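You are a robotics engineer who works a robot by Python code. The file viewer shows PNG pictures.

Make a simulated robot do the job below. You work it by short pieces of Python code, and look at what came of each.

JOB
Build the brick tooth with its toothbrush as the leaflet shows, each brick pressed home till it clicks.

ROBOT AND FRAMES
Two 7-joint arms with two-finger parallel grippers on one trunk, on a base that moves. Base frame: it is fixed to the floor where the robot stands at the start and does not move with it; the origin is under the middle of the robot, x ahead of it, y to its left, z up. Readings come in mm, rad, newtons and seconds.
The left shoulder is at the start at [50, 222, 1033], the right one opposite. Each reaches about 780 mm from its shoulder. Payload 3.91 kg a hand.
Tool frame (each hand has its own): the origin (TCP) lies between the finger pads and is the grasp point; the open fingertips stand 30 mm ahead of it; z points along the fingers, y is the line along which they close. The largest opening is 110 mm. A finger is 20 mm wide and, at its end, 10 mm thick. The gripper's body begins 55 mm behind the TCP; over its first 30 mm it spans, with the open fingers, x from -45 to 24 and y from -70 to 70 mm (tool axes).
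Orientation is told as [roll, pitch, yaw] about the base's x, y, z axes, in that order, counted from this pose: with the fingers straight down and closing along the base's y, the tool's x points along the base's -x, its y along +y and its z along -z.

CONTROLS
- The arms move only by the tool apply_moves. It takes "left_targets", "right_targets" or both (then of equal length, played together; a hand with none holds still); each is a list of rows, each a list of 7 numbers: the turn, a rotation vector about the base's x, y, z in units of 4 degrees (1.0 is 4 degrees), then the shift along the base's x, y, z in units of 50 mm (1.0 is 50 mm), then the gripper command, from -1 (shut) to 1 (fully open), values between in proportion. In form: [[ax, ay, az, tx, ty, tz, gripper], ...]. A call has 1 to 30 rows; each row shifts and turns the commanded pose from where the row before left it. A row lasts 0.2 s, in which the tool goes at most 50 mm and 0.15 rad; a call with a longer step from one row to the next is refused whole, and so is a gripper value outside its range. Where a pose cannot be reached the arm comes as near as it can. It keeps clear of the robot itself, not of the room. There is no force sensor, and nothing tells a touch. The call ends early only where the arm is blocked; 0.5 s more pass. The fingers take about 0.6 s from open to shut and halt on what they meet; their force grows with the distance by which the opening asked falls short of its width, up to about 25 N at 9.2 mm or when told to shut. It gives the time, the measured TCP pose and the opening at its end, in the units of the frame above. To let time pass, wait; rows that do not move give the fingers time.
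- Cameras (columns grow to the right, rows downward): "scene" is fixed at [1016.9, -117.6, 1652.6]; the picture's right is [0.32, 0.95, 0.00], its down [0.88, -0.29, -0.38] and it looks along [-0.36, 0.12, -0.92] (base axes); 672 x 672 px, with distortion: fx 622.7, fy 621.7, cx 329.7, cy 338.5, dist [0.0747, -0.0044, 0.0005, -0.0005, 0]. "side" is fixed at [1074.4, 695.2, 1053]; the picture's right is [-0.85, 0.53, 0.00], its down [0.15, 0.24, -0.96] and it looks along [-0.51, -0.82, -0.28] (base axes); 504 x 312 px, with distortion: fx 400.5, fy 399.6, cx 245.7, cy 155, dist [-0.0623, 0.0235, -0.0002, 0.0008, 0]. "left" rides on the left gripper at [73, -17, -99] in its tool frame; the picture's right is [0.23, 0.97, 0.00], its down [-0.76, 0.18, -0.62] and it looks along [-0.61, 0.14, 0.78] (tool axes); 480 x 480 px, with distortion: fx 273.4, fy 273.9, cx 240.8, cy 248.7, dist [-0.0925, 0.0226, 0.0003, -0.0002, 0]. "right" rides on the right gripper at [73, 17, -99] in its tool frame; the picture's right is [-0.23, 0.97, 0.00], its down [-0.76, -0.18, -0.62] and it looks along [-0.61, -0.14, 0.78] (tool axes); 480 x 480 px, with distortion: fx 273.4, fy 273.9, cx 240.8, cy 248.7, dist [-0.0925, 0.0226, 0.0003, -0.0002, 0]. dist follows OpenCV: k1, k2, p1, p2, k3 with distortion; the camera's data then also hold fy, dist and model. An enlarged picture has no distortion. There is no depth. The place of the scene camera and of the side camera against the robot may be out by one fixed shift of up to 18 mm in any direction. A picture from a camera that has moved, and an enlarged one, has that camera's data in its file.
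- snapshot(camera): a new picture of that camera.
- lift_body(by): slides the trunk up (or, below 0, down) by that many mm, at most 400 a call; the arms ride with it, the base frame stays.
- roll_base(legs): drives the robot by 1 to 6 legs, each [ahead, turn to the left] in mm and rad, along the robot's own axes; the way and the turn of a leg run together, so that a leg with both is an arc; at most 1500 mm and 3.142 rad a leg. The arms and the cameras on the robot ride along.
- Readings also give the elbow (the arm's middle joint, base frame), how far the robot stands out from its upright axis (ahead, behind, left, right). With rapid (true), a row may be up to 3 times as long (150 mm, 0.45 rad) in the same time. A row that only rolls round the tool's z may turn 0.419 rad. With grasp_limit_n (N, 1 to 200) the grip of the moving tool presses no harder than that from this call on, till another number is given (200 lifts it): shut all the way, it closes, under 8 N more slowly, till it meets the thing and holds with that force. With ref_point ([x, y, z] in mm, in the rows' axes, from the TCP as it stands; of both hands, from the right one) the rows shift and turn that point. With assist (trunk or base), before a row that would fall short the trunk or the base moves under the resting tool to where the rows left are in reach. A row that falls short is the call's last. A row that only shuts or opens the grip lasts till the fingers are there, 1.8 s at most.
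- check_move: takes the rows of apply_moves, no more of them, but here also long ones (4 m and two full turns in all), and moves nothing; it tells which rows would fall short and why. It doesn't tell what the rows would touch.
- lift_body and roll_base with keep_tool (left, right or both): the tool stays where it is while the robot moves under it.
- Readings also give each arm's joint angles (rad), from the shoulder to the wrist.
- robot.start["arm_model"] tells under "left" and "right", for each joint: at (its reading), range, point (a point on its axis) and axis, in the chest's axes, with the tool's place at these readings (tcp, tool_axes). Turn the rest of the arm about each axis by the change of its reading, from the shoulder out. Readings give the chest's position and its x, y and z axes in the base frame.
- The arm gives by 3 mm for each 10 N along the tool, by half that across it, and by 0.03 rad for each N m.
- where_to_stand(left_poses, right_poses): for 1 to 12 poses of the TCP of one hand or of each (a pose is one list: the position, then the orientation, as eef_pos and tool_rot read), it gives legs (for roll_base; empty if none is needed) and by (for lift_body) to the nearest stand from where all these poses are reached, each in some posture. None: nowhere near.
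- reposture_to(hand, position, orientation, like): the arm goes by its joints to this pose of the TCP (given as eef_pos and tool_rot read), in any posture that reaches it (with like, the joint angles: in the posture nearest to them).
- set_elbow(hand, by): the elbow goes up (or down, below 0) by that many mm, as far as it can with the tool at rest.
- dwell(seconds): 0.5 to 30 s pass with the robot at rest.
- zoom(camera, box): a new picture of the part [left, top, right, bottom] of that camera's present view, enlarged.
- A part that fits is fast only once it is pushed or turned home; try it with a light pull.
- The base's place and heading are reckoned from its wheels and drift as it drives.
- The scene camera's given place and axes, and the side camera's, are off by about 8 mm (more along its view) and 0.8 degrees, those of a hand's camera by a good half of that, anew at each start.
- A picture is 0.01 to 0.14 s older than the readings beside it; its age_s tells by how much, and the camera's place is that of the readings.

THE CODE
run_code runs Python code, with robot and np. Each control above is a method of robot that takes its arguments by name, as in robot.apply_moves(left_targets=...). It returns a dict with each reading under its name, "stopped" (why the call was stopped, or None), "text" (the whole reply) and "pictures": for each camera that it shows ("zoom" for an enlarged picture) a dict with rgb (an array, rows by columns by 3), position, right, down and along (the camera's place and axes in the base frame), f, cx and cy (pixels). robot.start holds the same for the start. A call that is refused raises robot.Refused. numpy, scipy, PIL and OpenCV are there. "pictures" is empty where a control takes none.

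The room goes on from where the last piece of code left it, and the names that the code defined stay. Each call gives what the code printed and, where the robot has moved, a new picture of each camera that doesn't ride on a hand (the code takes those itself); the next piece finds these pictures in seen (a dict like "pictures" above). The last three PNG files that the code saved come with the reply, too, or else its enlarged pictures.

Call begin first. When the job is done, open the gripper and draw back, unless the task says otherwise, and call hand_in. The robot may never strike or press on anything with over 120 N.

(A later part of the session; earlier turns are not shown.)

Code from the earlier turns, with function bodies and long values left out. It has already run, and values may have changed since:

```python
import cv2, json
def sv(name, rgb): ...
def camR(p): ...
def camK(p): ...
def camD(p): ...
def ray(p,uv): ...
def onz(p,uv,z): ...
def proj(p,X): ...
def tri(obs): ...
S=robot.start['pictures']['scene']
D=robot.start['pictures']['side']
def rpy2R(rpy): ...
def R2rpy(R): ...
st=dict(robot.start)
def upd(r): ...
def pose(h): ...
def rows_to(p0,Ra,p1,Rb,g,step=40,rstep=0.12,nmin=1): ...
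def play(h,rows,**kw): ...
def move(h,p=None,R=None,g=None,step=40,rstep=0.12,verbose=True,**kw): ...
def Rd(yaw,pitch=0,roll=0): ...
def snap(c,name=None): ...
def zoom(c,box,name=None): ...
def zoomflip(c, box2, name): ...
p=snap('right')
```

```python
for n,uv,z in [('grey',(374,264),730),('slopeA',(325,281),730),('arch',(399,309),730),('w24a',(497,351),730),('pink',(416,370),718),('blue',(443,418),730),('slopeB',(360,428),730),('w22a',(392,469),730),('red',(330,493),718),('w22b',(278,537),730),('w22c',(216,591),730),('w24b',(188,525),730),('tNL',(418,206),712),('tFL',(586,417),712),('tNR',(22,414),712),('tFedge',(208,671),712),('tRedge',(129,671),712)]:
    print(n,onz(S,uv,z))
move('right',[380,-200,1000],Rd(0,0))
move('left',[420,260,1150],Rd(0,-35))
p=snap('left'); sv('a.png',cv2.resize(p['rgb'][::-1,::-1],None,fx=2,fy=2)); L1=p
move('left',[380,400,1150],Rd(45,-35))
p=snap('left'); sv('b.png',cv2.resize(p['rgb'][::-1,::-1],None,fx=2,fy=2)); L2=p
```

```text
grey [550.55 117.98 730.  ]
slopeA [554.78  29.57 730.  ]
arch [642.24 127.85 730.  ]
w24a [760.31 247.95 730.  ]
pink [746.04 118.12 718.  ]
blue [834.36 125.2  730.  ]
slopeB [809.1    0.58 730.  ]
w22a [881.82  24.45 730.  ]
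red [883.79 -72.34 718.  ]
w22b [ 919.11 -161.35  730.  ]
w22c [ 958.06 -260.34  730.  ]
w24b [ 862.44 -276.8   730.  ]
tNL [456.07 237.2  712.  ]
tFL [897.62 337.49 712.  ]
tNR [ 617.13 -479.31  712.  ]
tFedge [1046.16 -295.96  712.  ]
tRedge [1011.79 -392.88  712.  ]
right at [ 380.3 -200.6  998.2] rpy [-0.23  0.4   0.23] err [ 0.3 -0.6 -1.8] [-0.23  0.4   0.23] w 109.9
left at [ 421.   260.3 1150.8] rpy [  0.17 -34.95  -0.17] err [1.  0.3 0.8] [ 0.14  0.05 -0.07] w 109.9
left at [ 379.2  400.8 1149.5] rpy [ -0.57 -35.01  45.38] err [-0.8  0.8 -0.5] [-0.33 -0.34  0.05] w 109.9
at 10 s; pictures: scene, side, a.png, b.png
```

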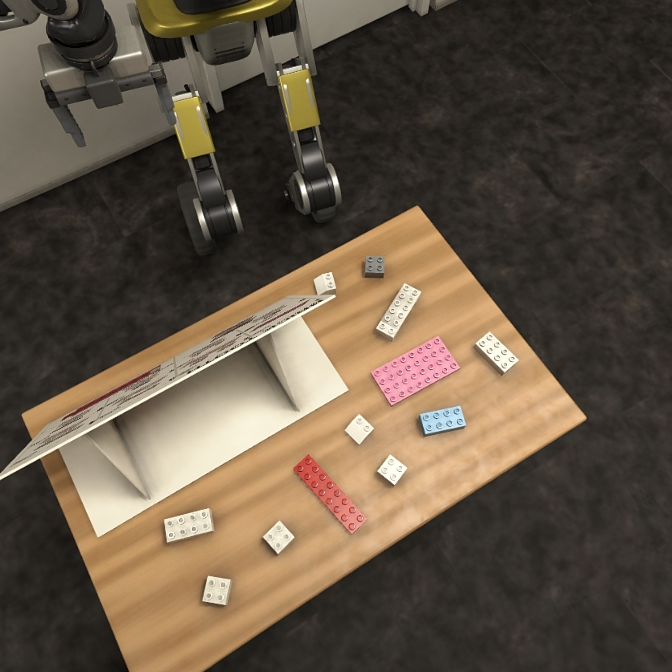

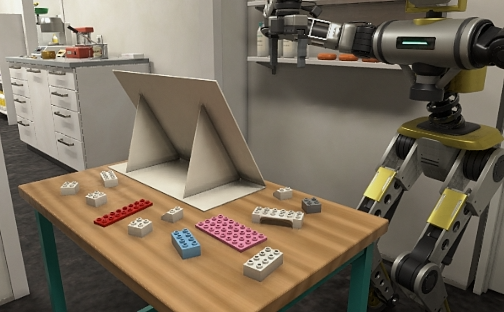

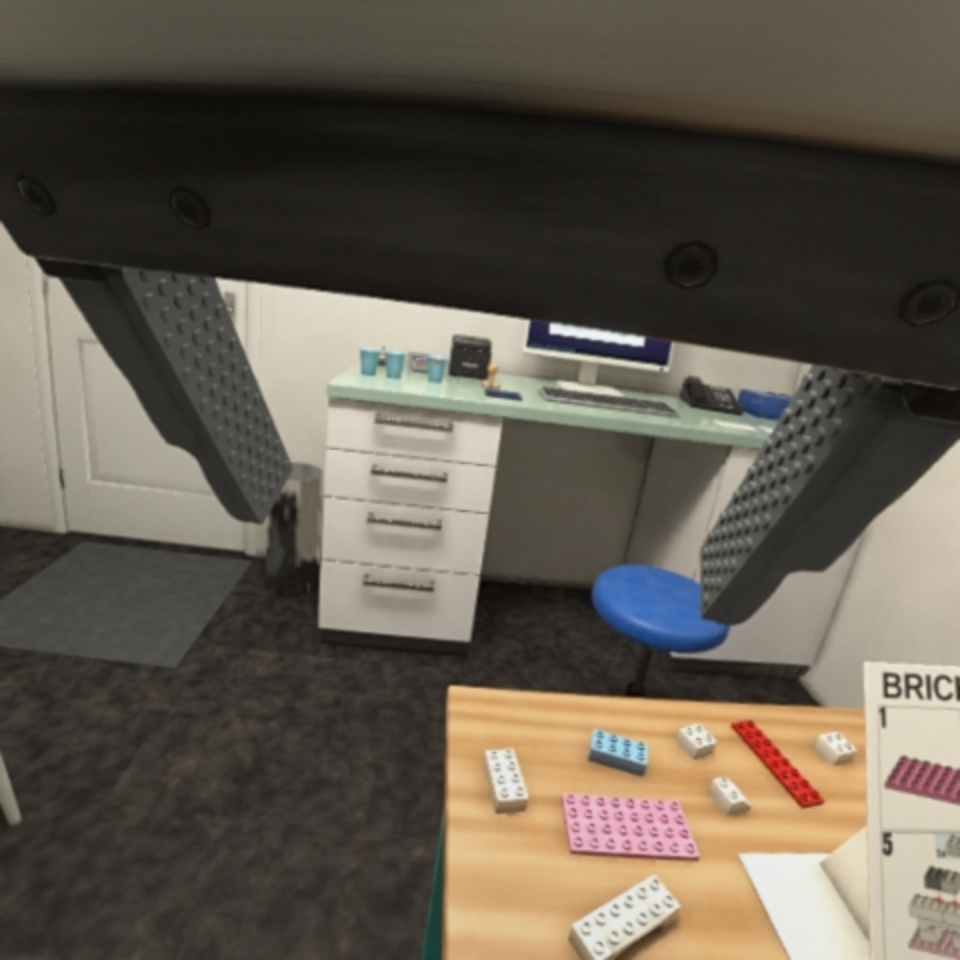

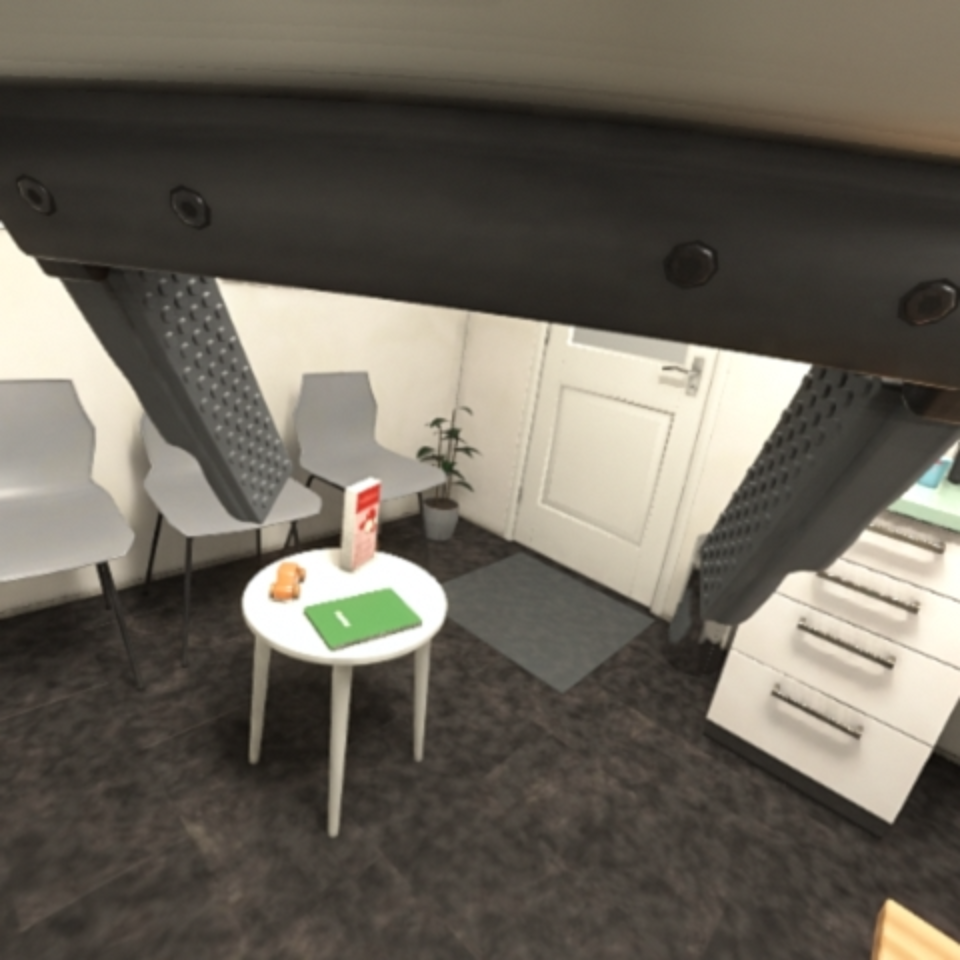

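```python
def uf(u,v): return (479.25-u/2+0.5,479.25-v/2+0.5)
for n,p,uv,z in [('cab L',L1,(322,643),0),('cab R',L1,(468,655),0),('cab2 L',L1,(672,672),0),('cab2 R',L1,(803,678),0),('stool',L1,(660,595),500),('stool',L1,(660,595),600),('rt leg',L2,(333,835),0),('rt leg',L2,(254,763),0),('rt leg',L2,(419,760),0),('rt top c',L2,(345,600),550),('cabL',L2,(706,735),0),('cabR',L2,(885,838),0)]:
    print(n,onz(p,uf(*uv),z))
move('left',[520,330,1300],Rd(-15,-20))
p=snap('left'); sv('a.png',cv2.resize(p['rgb'][::-1,::-1],None,fx=2,fy=2)); L3=p
z=zoom('side',[300,60,504,312],'b.png')
```

```text
cab L [1771.32  910.83    0.  ]
cab R [1892.35  423.68    0.  ]
cab2 L [2045.96 -299.75    0.  ]
cab2 R [2171.24 -814.33    0.  ]
stool [1646.45  -87.13  500.  ]
stool [1452.21  -39.18  600.  ]
rt leg [ 663.45 1125.96    0.  ]
rt leg [ 556.21 1399.5     0.  ]
rt leg [ 942.56 1230.22    0.  ]
rt top c [ 706.19 1232.4   550.  ]
cabL [1780.69  901.54    0.  ]
cabR [1903.38  415.35    0.  ]
left at [ 488.6  346.3 1266.5] rpy [  1.6  -23.61  -2.46] err [-31.4  16.3 -33.5] [ 0.93 -3.8  13.13] w 109.9
at 12 s; pictures: scene, side, a.png, b.png
```

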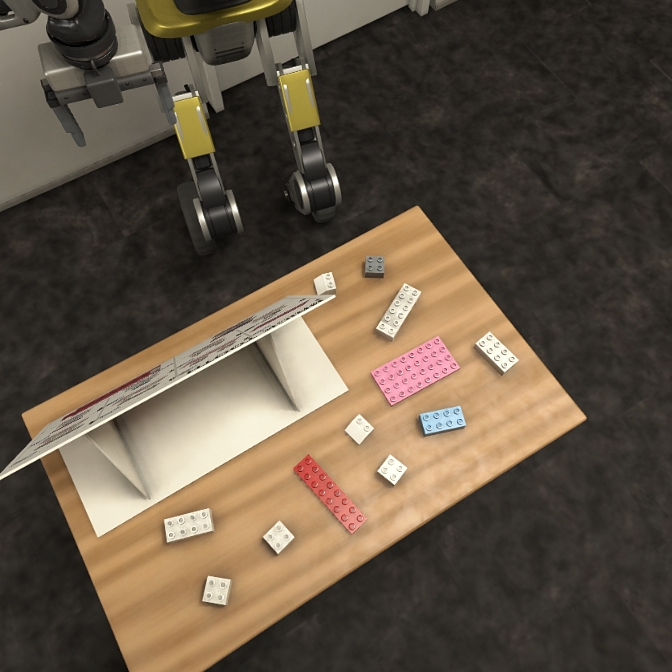

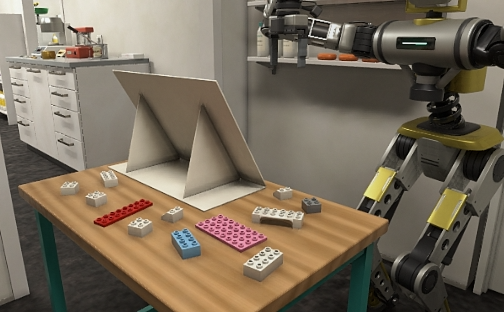

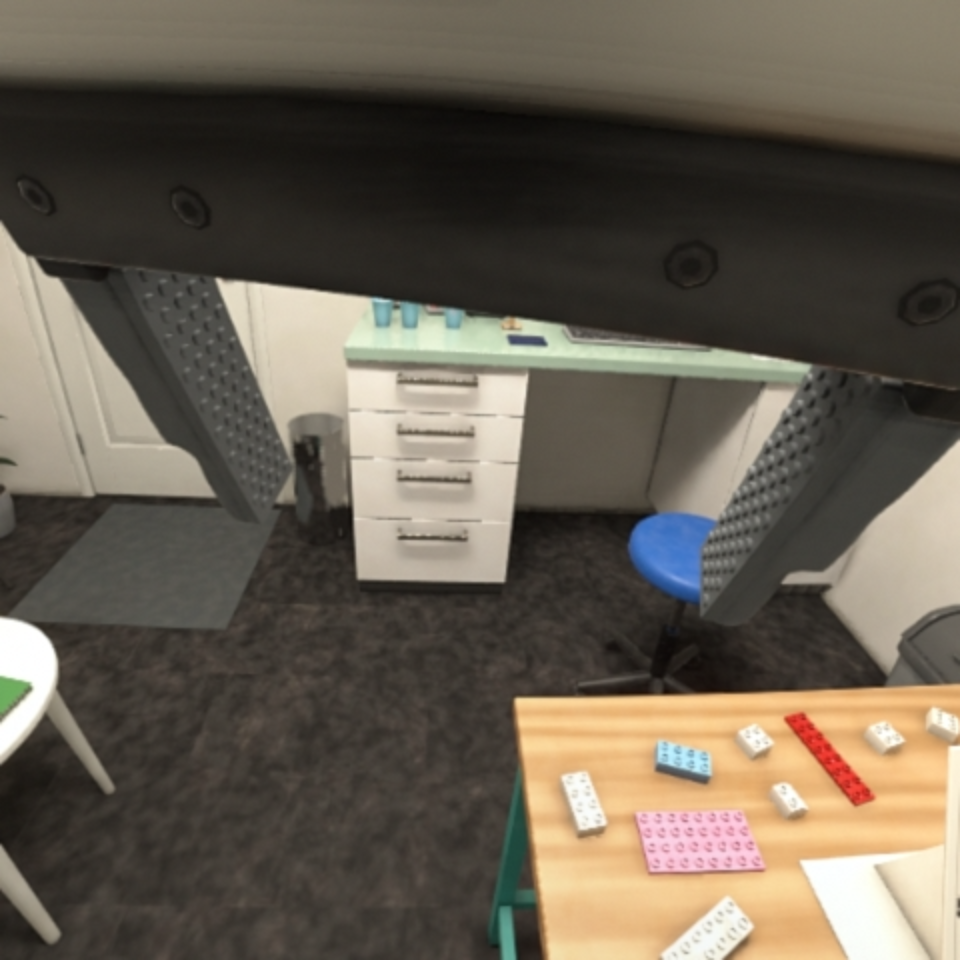

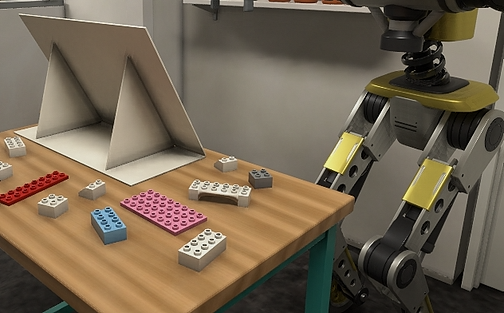

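```python
print(st['text'])
O=np.array([456.,237]);ang=np.radians(12.75);U=np.array([np.cos(ang),np.sin(ang)]);V=np.array([np.sin(ang),-np.cos(ang)])
def uv(X): d=np.array(X)[:2]-O; return np.array([d@U,d@V])
def xy(u,v): return O+u*U+v*V
for n,p,q,z in [('stool hub',L3,(656,690),60),('stool leg L',L3,(580,688),50),('stool leg',L3,(610,640),50),('rt leg',L3,(110,793),0),('rt leg2',L3,(52,942),0),('cab',L3,(503,590),0),('tableleg',L3,(495,945),0),('tFL',L3,(516,699),712)]:
    X=onz(p,uf(*q),z);print(n,X,uv(X))
print('stool top',tri([(L1,uf(660,595)),(L3,uf(690,548))]))
print('rt edge',tri([(L2,uf(420,618)),(L3,uf(32,684))]))
for z in(450,500,550):
    P=onz(L2,[uf(*q) for q in [(243,600),(447,600),(340,550),(340,662),(270,645),(420,645),(420,565),(275,565)]],z)
    c=P.mean(0);print(z,c,uv(c),np.linalg.norm(P-c,axis=1))
print('knee L',tri([(S,(315,188)),(D,(411,273))]))
print('yellow thigh L',tri([(S,(298,100)),(D,(444,210))]))
print('yellow thigh R',tri([(S,(194,128)),(D,(380,183))]))
zoom('scene',[130,0,390,260],'a.png')
```

```text
clock: 12.3
left_eef_pos: [488.6, 346.3, 1266.5]
left_tool_rot: [0.028, -0.412, -0.043]
left_width: 109.9
left_joint angles: [2.419, 0.588, -1.585, 0.75, -1.496, 1.993, -3.009]
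left_elbow: [219.7, 372.8, 1227.1]
left hand out of reach, approached as far as the arm can: row 8 (row 8: joint 6, 7 at its end (1 is at the shoulder); short by 24.0 mm and 0.122 rad)
right_eef_pos: [380.1, -200.2, 998.7]
right_tool_rot: [0.0, 0.003, 0.007]
right_width: 109.9
right_joint angles: [1.82, 0.867, -1.332, 1.925, -1.251, 1.911, -2.012]
right_elbow: [247.4, -435.2, 1088.8]
left joints allow a turn about the tool's z of: [0.0, -5.934]
trunk travel left (down, up): [-275.0, 207.0]
robot x, y, heading: [-1.0, 2.7, 0.004]
stands out: [512.0, 293.0, 427.0, 503.0]
chest position: [-1.1, 0.6, 1033.2]
chest axes: [[1.0, 0.0001, 0.0002], [-0.0001, 1.0, -0.0001], [-0.0002, 0.0001, 1.0]]
stool hub [1516.45  -72.72   60.  ] [965.95 536.12]
stool leg L [1485.95  145.12   50.  ] [984.27 316.92]
stool leg [1696.42   53.54   50.  ] [1169.34  452.7 ]
rt leg [ 933.04 1237.3     0.  ] [ 686.04 -870.35]
rt leg2 [ 655.53 1134.      0.  ] [ 392.58 -830.84]
cab [1906.64  423.45    0.  ] [1456.02  138.3 ]
tableleg [843.04 290.5    0.  ] [389.3   33.23]
tFL [876.55 326.53 712.  ] [429.94   5.49]
stool top (array([1543.08,  -54.84,  549.74]), [7.608569433141835, 7.608569433141817])
rt edge (array([ 835.81, 1136.88,  533.67]), [1.2996187293452737, 1.2996187293448864])
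450 [ 772.17 1378.26  450.  ] [  560.25 -1043.35] [236.57 248.24 256.7  232.71 235.19 238.67 269.85 244.15]
500 [ 740.8  1305.68  500.  ] [ 513.63 -979.47] [220.56 231.44 239.33 216.96 219.28 222.52 251.59 227.62]
550 [ 709.42 1233.09  550.  ] [ 467.01 -915.6 ] [204.55 214.64 221.96 201.21 203.36 206.37 233.33 211.1 ]
knee L (array([177.37, 126.95, 436.84]), [7.979264560346035, 7.979264560346032])
yellow thigh L (array([ 66.4 , 128.49, 600.66]), [7.429870106555501, 7.429870106555533])
yellow thigh R (array([ 72.24, -97.95, 608.81]), [3.3404959676366817, 3.3404959676364245])
at 12 s; pictures: a.png
```

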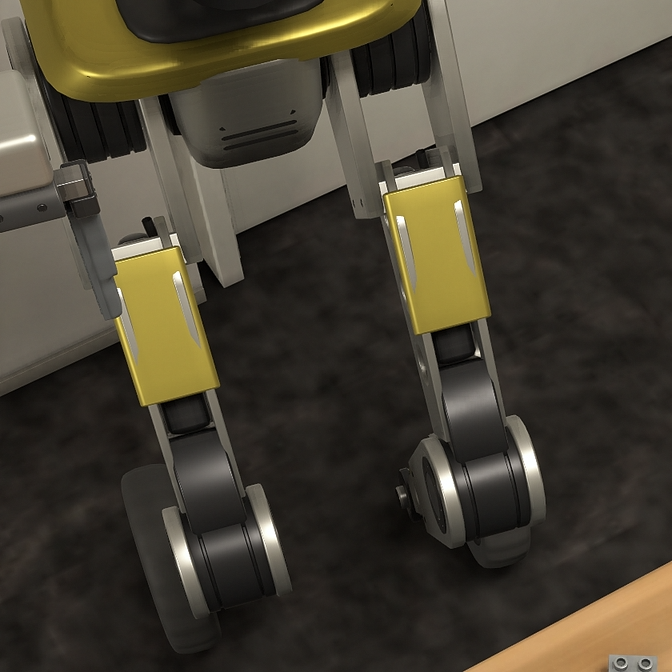

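```python
for q in [(400,12),(200,105),(0,208),(222,108)]:
    X=onz(S,q,0);print('wall',X,uv(X))
move('left',[340,200,1030],Rd(25,0))
move('right',[340,-200,1030],Rd(-10,0))
print(st['text'])
```

```text
wall [-749.82  742.22    0.  ] [-1064.59  -758.88]
wall [-571.43  -41.2     0.  ] [-1063.5     44.59]
wall [-363.83 -719.75    0.  ] [-1010.77   752.22]
wall [-536.81   25.17   -0.  ] [-1015.08   -12.5 ]
left at [ 337.7  200.9 1029.5] rpy [ 0.11  0.11 25.15] err [-2.3  0.9 -0.5] [0.06 0.15 0.15] w 109.9
right at [ 340.1 -200.9 1029.6] rpy [  0.29  -0.29 -10.08] err [ 0.1 -0.9 -0.4] [ 0.23 -0.33 -0.08] w 109.9
clock: 15.1
left_eef_pos: [338.0, 201.0, 1029.8]
left_tool_rot: [-0.001, 0.002, 0.434]
left_width: 109.9
left_joint angles: [2.412, 0.901, -1.899, 2.03, -0.963, 1.669, -1.634]
left_elbow: [185.4, 445.0, 1179.6]
right_eef_pos: [340.1, -200.9, 1029.6]
right_tool_rot: [0.005, -0.005, -0.176]
right_width: 109.9
right_joint angles: [2.04, 0.927, -1.449, 2.032, -1.086, 1.869, -1.768]
right_elbow: [222.1, -448.8, 1125.4]
right joints allow a turn about the tool's z of: [5.236, -1.222]
trunk travel left (down, up): [-275.0, 207.0]
robot x, y, heading: [-1.0, 2.7, 0.004]
stands out: [386.0, 293.0, 510.0, 511.0]
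chest position: [-0.3, -0.0, 1034.9]
chest axes: [[1.0, 0.0, -0.0001], [0.0, 1.0, 0.0], [0.0001, 0.0, 1.0]]
at 15 s; pictures: scene, side
```

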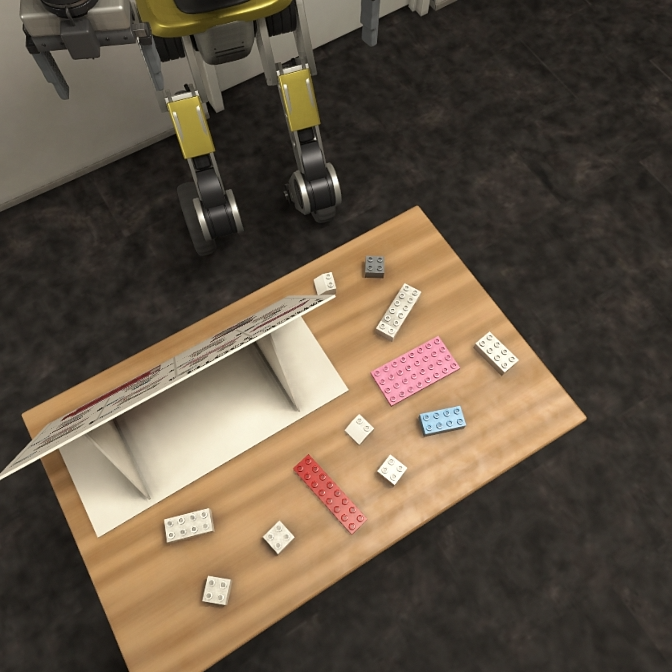

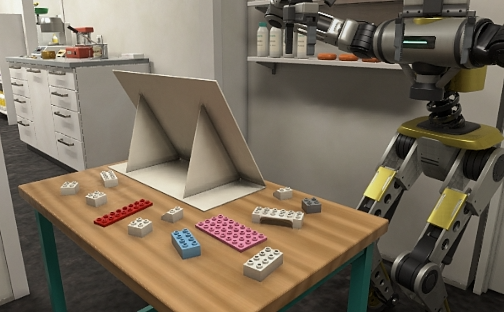

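```python
move('left',[400,170,1050],Rd(0,-45))
move('right',[400,-170,1050],Rd(0,-45))
for h in('left','right'):
    r=upd(robot.set_elbow(hand=h,by=-250)); print(r[h+'_elbow'],r['stands out'],r[h+'_joint angles'])
zs=zoom('side',[200,0,420,130],'a.png')
```

```text
left at [ 400.9  169.  1051.5] rpy [  0.29 -44.98  -0.06] err [ 0.9 -1.   1.5] [0.2  0.02 0.15] w 109.9
right at [ 402.  -170.1 1049.4] rpy [  0.23 -44.58  -0.69] err [ 2.  -0.1 -0.6] [ 0.17  0.42 -0.53] w 109.9
[279.2, 412.2, 1031.7] [430.0, 293.0, 485.0, 509.0] [1.518, 0.747, -0.838, 2.318, -1.969, 2.011, -1.885]
[275.2, -414.3, 1035.3] [430.0, 293.0, 485.0, 488.0] [1.522, 0.759, -0.843, 2.321, -1.958, 2.002, -1.876]
at 22 s; pictures: scene, side, a.png
```

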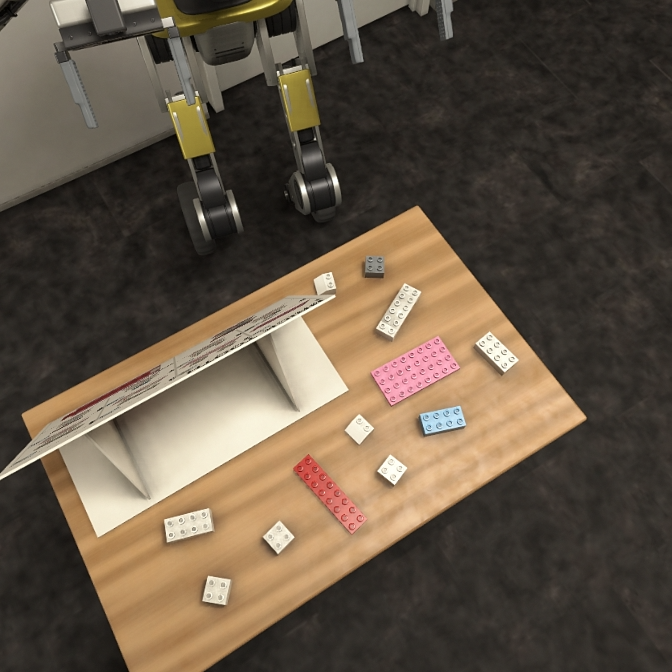

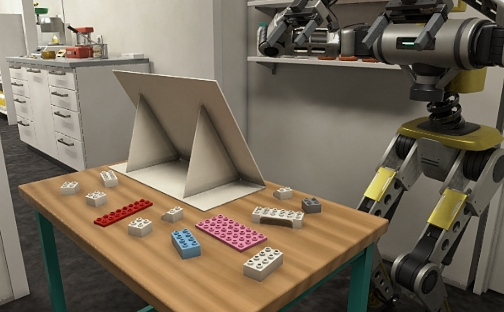

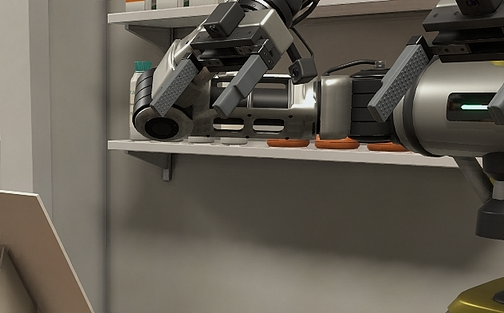

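```python
def hit_u(p,q,u):
    d=ray(p,q)[0];o=np.array(p['position']);t=(u-uv(o)[0])/(d[:2]@U);X=o+t*d;return uv(X),X[2]
print(hit_u(zs,(167,165),-1030),[hit_u(zs,(108,145),u) for u in(-900,-850,-800)])
def base(): 
    x,y,h=st['robot x, y, heading'];return uv([x,y]),np.degrees(h-ang)
def roll(legs,**kw):
    r=upd(robot.roll_base(legs=[[float(a),float(np.radians(b))] for a,b in legs],**kw));print('base',base());return r
print(base())
roll([(100,0),(0,78)])
b,th=base(); d=(b[1]+345)/np.sin(np.radians(th)); print(d)
roll([(d,0)])
b,th=base(); roll([(0,-th)])
```

```text
(array([-1030.  ,  1227.52]), np.float64(892.5080413880944)) [(array([-900.  , 1306.75]), np.float64(943.0197340589549)), (array([-850.  , 1256.35]), np.float64(946.4474583708607)), (array([-800.  , 1205.95]), np.float64(949.8751826827665))]
(array([-497.44,  127.66]), np.float64(-12.52081688194767))
base (array([-397.46,  151.62]), np.float64(65.34414747633122))
546.438479771932
base (array([-166.34, -336.51]), np.float64(64.94307701973963))
base (array([-171.21, -334.43]), np.float64(2.146902673401404))
at 33 s; pictures: scene, side
```

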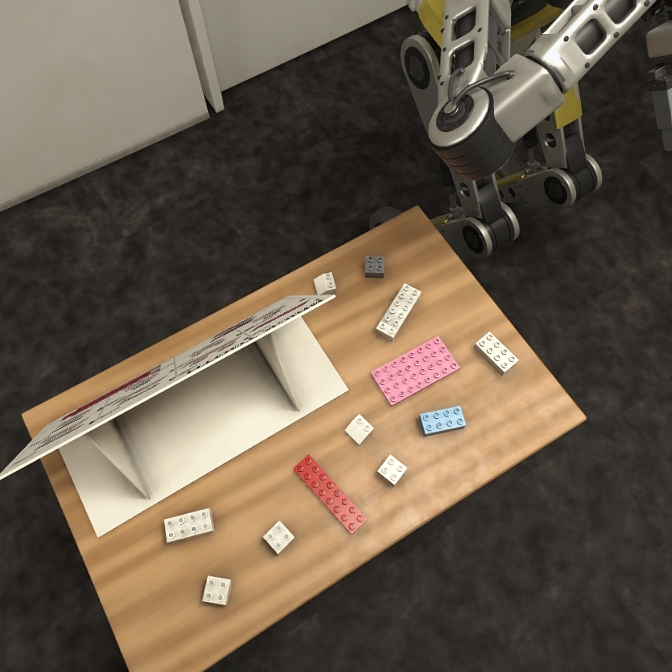

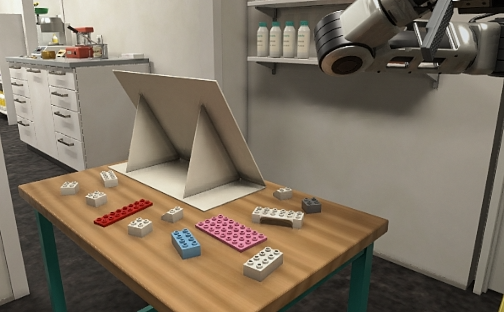

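```python
print(uv(onz(seen['scene'],(383,215),100)),uv(onz(seen['scene'],(472,236),430)))
b,th=base(); roll([(0,-th-0.5),(400,0)])
p=snap('left'); sv('a.png',cv2.resize(p['rgb'][::-1,::-1],None,fx=1.5,fy=1.5))
print(st['text'])
```

```text
[-332.61 -201.19] [  -9.86 -199.49]
base (array([ 234.05, -328.85]), np.float64(-0.030336948095724636))
clock: 36.4
left_eef_pos: [963.6, 861.3, 1051.2]
left_tool_rot: [0.003, -0.786, 0.219]
left_width: 109.9
left_joint angles: [1.522, 0.749, -0.84, 2.318, -1.967, 2.009, -1.883]
left_elbow: [792.9, 1071.7, 1035.3]
right_eef_pos: [1037.4, 529.0, 1049.9]
right_tool_rot: [0.002, -0.782, 0.21]
right_width: 109.9
right_joint angles: [1.524, 0.761, -0.845, 2.321, -1.958, 2.0, -1.878]
right_elbow: [969.3, 261.6, 1035.9]
trunk travel left (down, up): [-274.0, 208.0]
robot x, y, heading: [611.7, 609.4, 0.222]
stands out: [430.0, 293.0, 485.0, 488.0]
chest position: [609.0, 608.2, 1032.2]
chest axes: [[0.9759, 0.2181, 0.0002], [-0.2181, 0.9759, 0.0], [-0.0002, -0.0001, 1.0]]
at 36 s; pictures: scene, side, a.png
```

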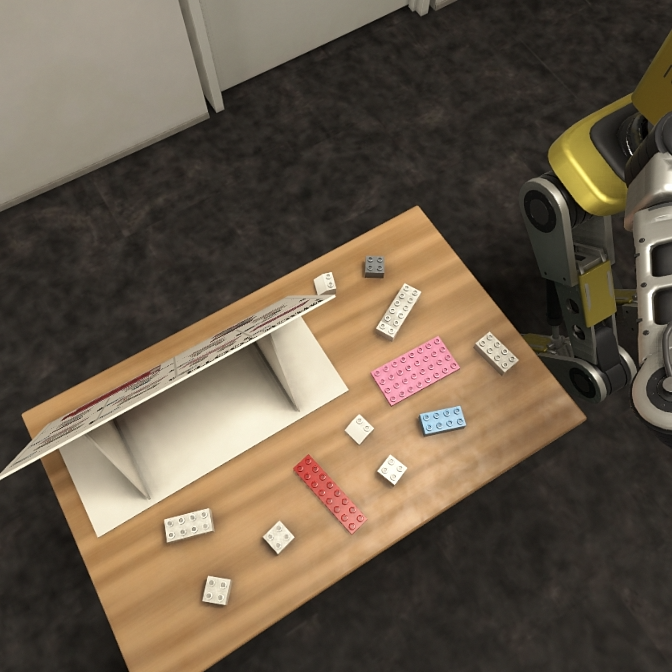

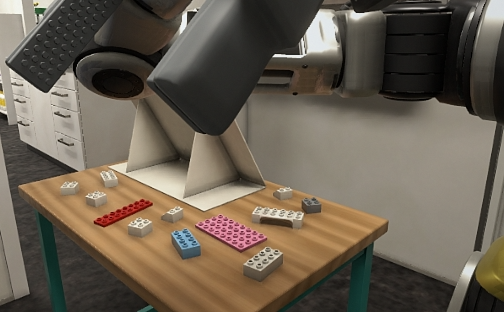

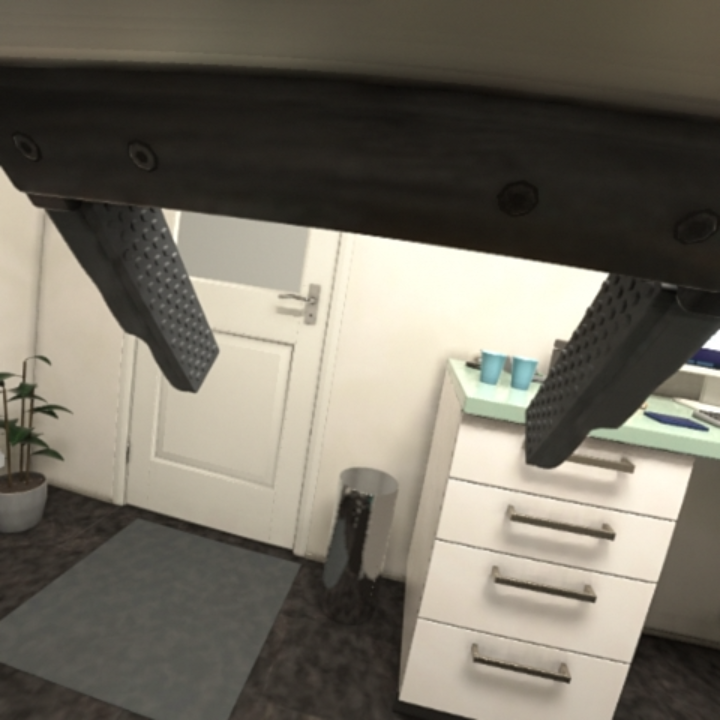

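```python
b,th=base(); roll([(775-b[0],0)])
b,th=base(); roll([(0,-90-th)])
p=snap('left'); sv('a.png',cv2.resize(p['rgb'][::-1,::-1],None,fx=1.5,fy=1.5)); L4=p
```

```text
base (array([ 770.45, -326.  ]), np.float64(-0.8324778612788779))
base (array([ 763.98, -322.34]), np.float64(-88.49502051629483))
at 44 s; pictures: scene, side, a.png
```

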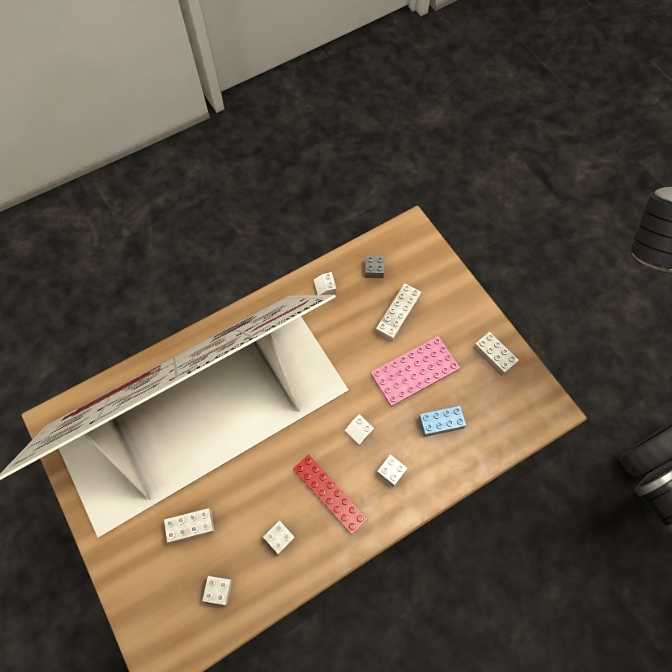

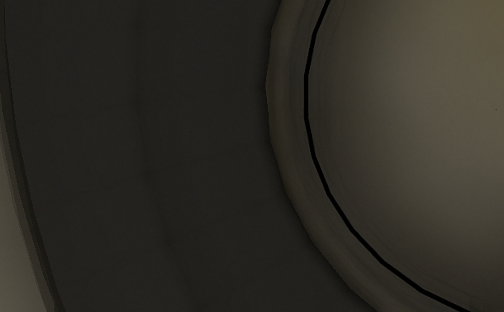

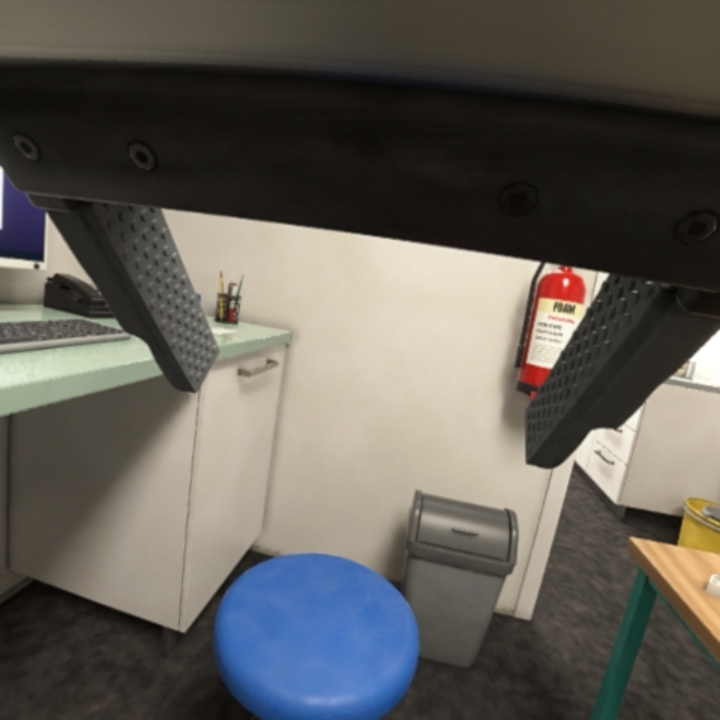

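```python
def uf15(u,v): return (479.5-u/1.5,479.5-v/1.5)
for q in[(216,640),(419,640),(318,555),(318,700)]:
    print(uv(onz(L4,uf15(*q),550)))
print('table far-right corner',uv(onz(L4,uf15(630,539),712)))
b,th=base(); roll([(30-b[1],0)])
```

```text
[1146.4   422.32]
[856.04 535.14]
[1066.73  678.08]
[980.54 386.56]
table far-right corner [499.38 713.71]
base (array([777.38,  17.6 ]), np.float64(-88.20854161872941))
at 46 s; pictures: scene, side
```

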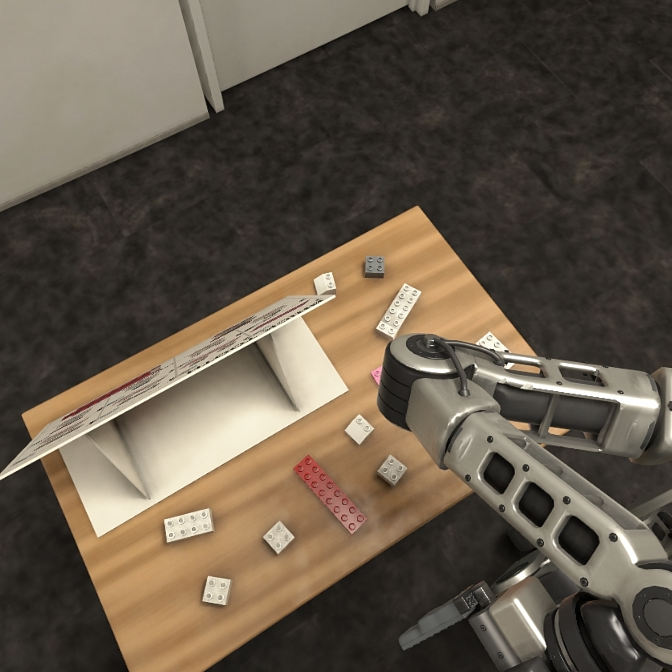

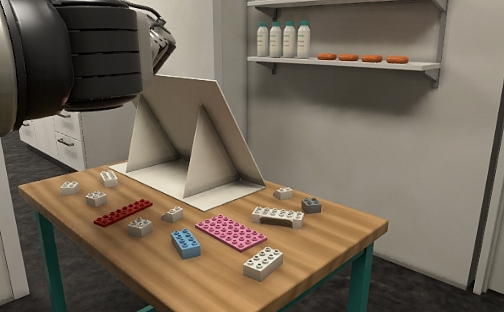

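```python
b,th=base(); roll([(0,-180-th)])
HD=180+np.degrees(ang)   # base yaw when facing -u
def P(u,v,z): return np.r_[xy(u,v),z]
def Ry(yaw,pitch=0,roll=0): return Rd(HD+yaw,pitch,roll)
b,th=base()
move('left',P(b[0]-380,b[1]+180,980),Ry(0))
move('right',P(b[0]-380,b[1]-180,980),Ry(0))
p=snap('left'); sv('a.png',cv2.resize(p['rgb'][::-1,::-1],None,fx=1.5,fy=1.5)); L5=p
p=snap('right'); sv('b.png',cv2.resize(p['rgb'][::-1,::-1],None,fx=1.5,fy=1.5)); R5=p
print(st['text'])
```

```text
base (array([779.19,  16.88]), np.float64(-177.87643655670325))
left at [887.9 132.2 979.6] rpy [  -0.34    0.06 -167.48] err [-0.9  -0.87 -0.4 ] [ 0.35  0.02 -0.23] w 109.9
right at [810.1 483.2 978.8] rpy [  -0.11    0.   -166.96] err [ 0.76 -1.   -1.2 ] [0.11 0.03 0.29] w 109.9
clock: 53.9
left_eef_pos: [887.9, 131.9, 979.8]
left_tool_rot: [-0.007, -0.003, -2.921]
left_width: 109.9
left_joint angles: [1.766, 0.764, -1.335, 1.925, -1.3, 1.857, -1.969]
left_elbow: [1060.1, -81.1, 1082.2]
right_eef_pos: [810.1, 483.2, 978.8]
right_tool_rot: [-0.002, 0.0, -2.914]
right_width: 109.9
right_joint angles: [1.765, 0.89, -1.318, 2.005, -1.279, 1.881, -1.929]
right_elbow: [864.7, 748.9, 1079.4]
right joints allow a turn about the tool's z of: [5.061, -1.047]
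trunk travel left (down, up): [-274.0, 208.0]
robot x, y, heading: [1219.7, 392.5, -2.882]
stands out: [432.0, 293.0, 479.0, 506.0]
chest position: [1218.6, 389.0, 1033.4]
chest axes: [[-0.9654, -0.2607, 0.0], [0.2607, -0.9654, -0.0001], [0.0001, -0.0001, 1.0]]
at 54 s; pictures: scene, side, a.png, b.png
```

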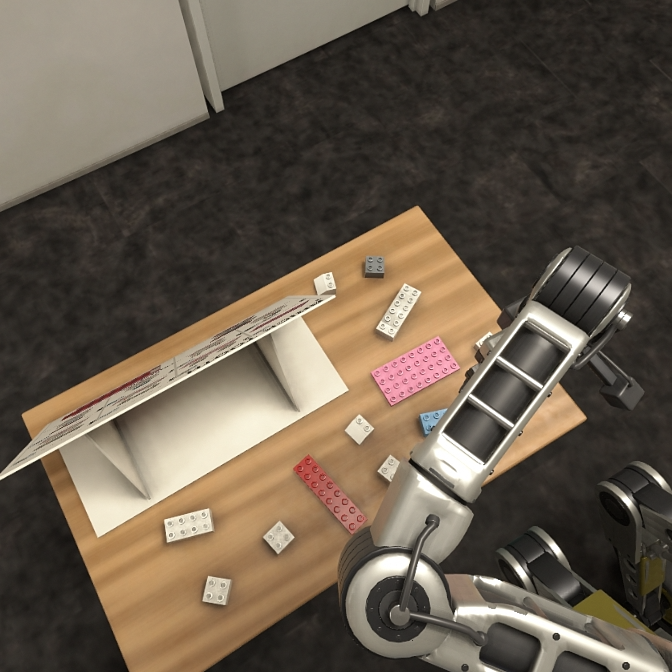

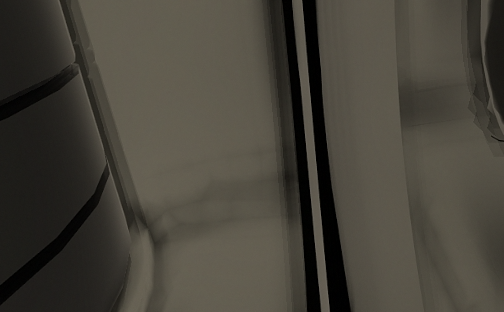

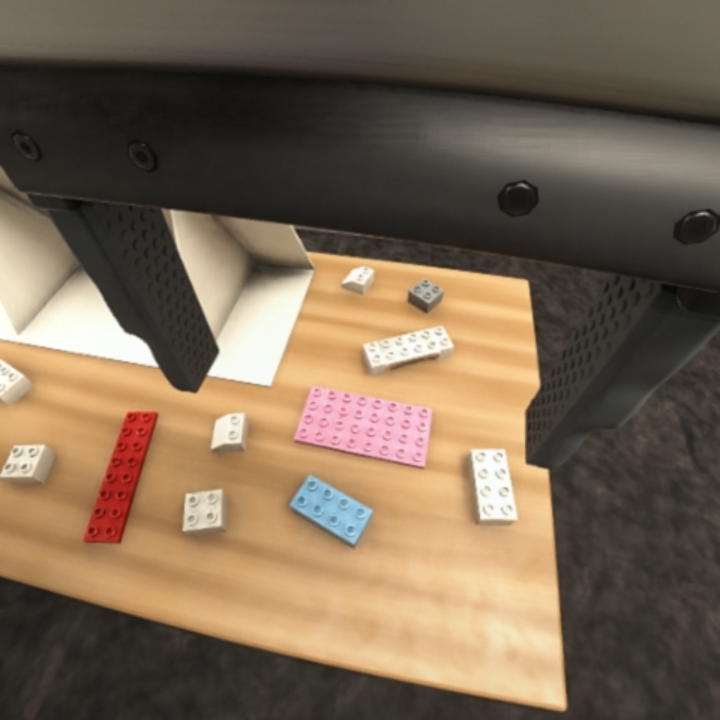

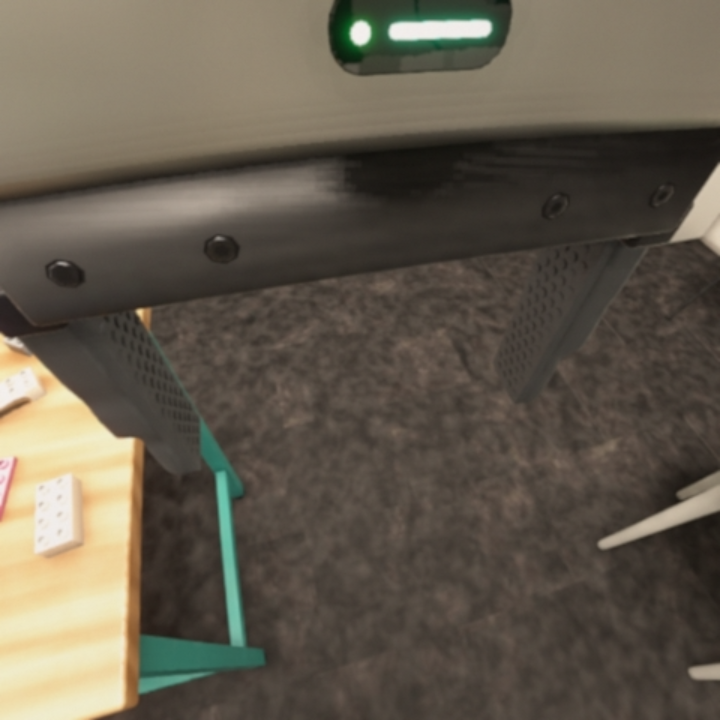

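```python
for n,p,q,z in [('tFL',L5,(566,709),712),('tNL',L5,(528,280),712),('edge',L5,(0,577),712),('pink',L5,(364,426),720),('grey',L5,(426,290),730),('slopeA',L5,(360,276),730),('tFL r',R5,(125,710),712),('leg foot',R5,(262,657),0),('leg foot2',R5,(241,493),0),('leafbase',L5,(270,386),712)]:
    print(n,uv(onz(p,uf15(*q),z)))
print(tri([(L5,uf15(494,486)),(R5,uf15(53,512))]))
```

```text
tFL [471.14  28.24]
tNL [22.03 46.73]
edge [493.21 479.9 ]
pink [287.03 215.13]
grey [ 94.27 179.49]
slopeA [ 88.35 264.08]
tFL r [470.08  22.66]
leg foot [428.38  58.38]
leg foot2 [51.23 76.89]
leafbase [259.75 323.57]
(array([789.96, 219.93, 728.36]), [1.4902224293471171, 1.490222429346974])
at 54 s; pictures: none, as the robot has not moved
```

```python
roll([(0,5),(60,0)])
O=xy(22,46); ang=ang+np.radians(2.4);U=np.array([np.cos(ang),np.sin(ang)]);V=np.array([np.sin(ang),-np.cos(ang)]); HD=180+np.degrees(ang)
print(base())
parts={}
for n,q,z in [('pink',(364,426),722),('grey',(426,290),732),('slopeA',(360,276),732),('arch',(408,346),732),('w24a',(493,486),732),('blue',(331,508),732),('slopeB',(230,430),732),('w22a',(203,510),732),('red',(121,474),722),('w22b',(22,460),732)]:
    parts[n]=onz(L5,uf15(*q),z); print(n,uv(parts[n]))
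move('left',P(270,180,830),Ry(0))
p=snap('left'); sv('a.png',cv2.resize(p['rgb'][::-1,::-1],None,fx=1.5,fy=1.5))
c=proj(p,parts['pink']);print(c)
z=zoom('left',[c[0]-40,c[1]-40,c[0]+40,c[1]+40]); sv('b.png',cv2.resize(z['rgb'][::-1,::-1],None,fx=2,fy=2))
print({k:v for k,v in z.items() if k!='rgb'},{k:v for k,v in p.items() if k!='rgb'},st['left_eef_pos'],st['left_tool_rot'])
```

```text
STOPPED: stopped in leg 2: the robot was blocked (the scanner: something stands in the base's way); the commanded pose is now the measured one
base (array([743.84,  25.39]), np.float64(-172.834407959552))
(array([722.07,   9.63]), np.float64(-175.23440795955202))
pink [258.75 179.94]
grey [ 68.78 136.5 ]
slopeA [ 59.37 220.29]
arch [160.27 148.94]
w24a [301.09  58.99]
blue [344.2  192.97]
slopeB [292.18 302.01]
w22a [367.23 297.73]
red [350.87 389.79]
w22b [362.17 484.17]
left at [795.5  94.3 829. ] rpy [   0.     -0.06 -164.5 ] err [ 0.23  0.49 -1.  ] [-0.02  0.06  0.35] w 109.9
[237.58 171.6 ]
{'position': array([861.9, 130. , 928. ]), 'right': array([ 0.48, -0.88, -0.  ]), 'down': array([-0.69, -0.37,  0.62]), 'along': array([-0.55, -0.3 , -0.78]), 'f': 1599.0, 'cx': 256.3, 'cy': 694.3, 'age_s': 0.023} {'position': array([861.9, 130. , 928. ]), 'right': array([ 0.48, -0.88, -0.  ]), 'down': array([-0.69, -0.37,  0.62]), 'along': array([-0.55, -0.3 , -0.78]), 'f': 273.4, 'cx': 240.8, 'cy': 248.7, 'fy': 273.9, 'dist': array([-0.09,  0.02,  0.  , -0.  ,  0.  ]), 'model': 'radial', 'age_s': 0.023} [795.5, 94.3, 829.0] [0.0, -0.001, -2.871]
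at 59 s; pictures: scene, side, a.png, b.png
```

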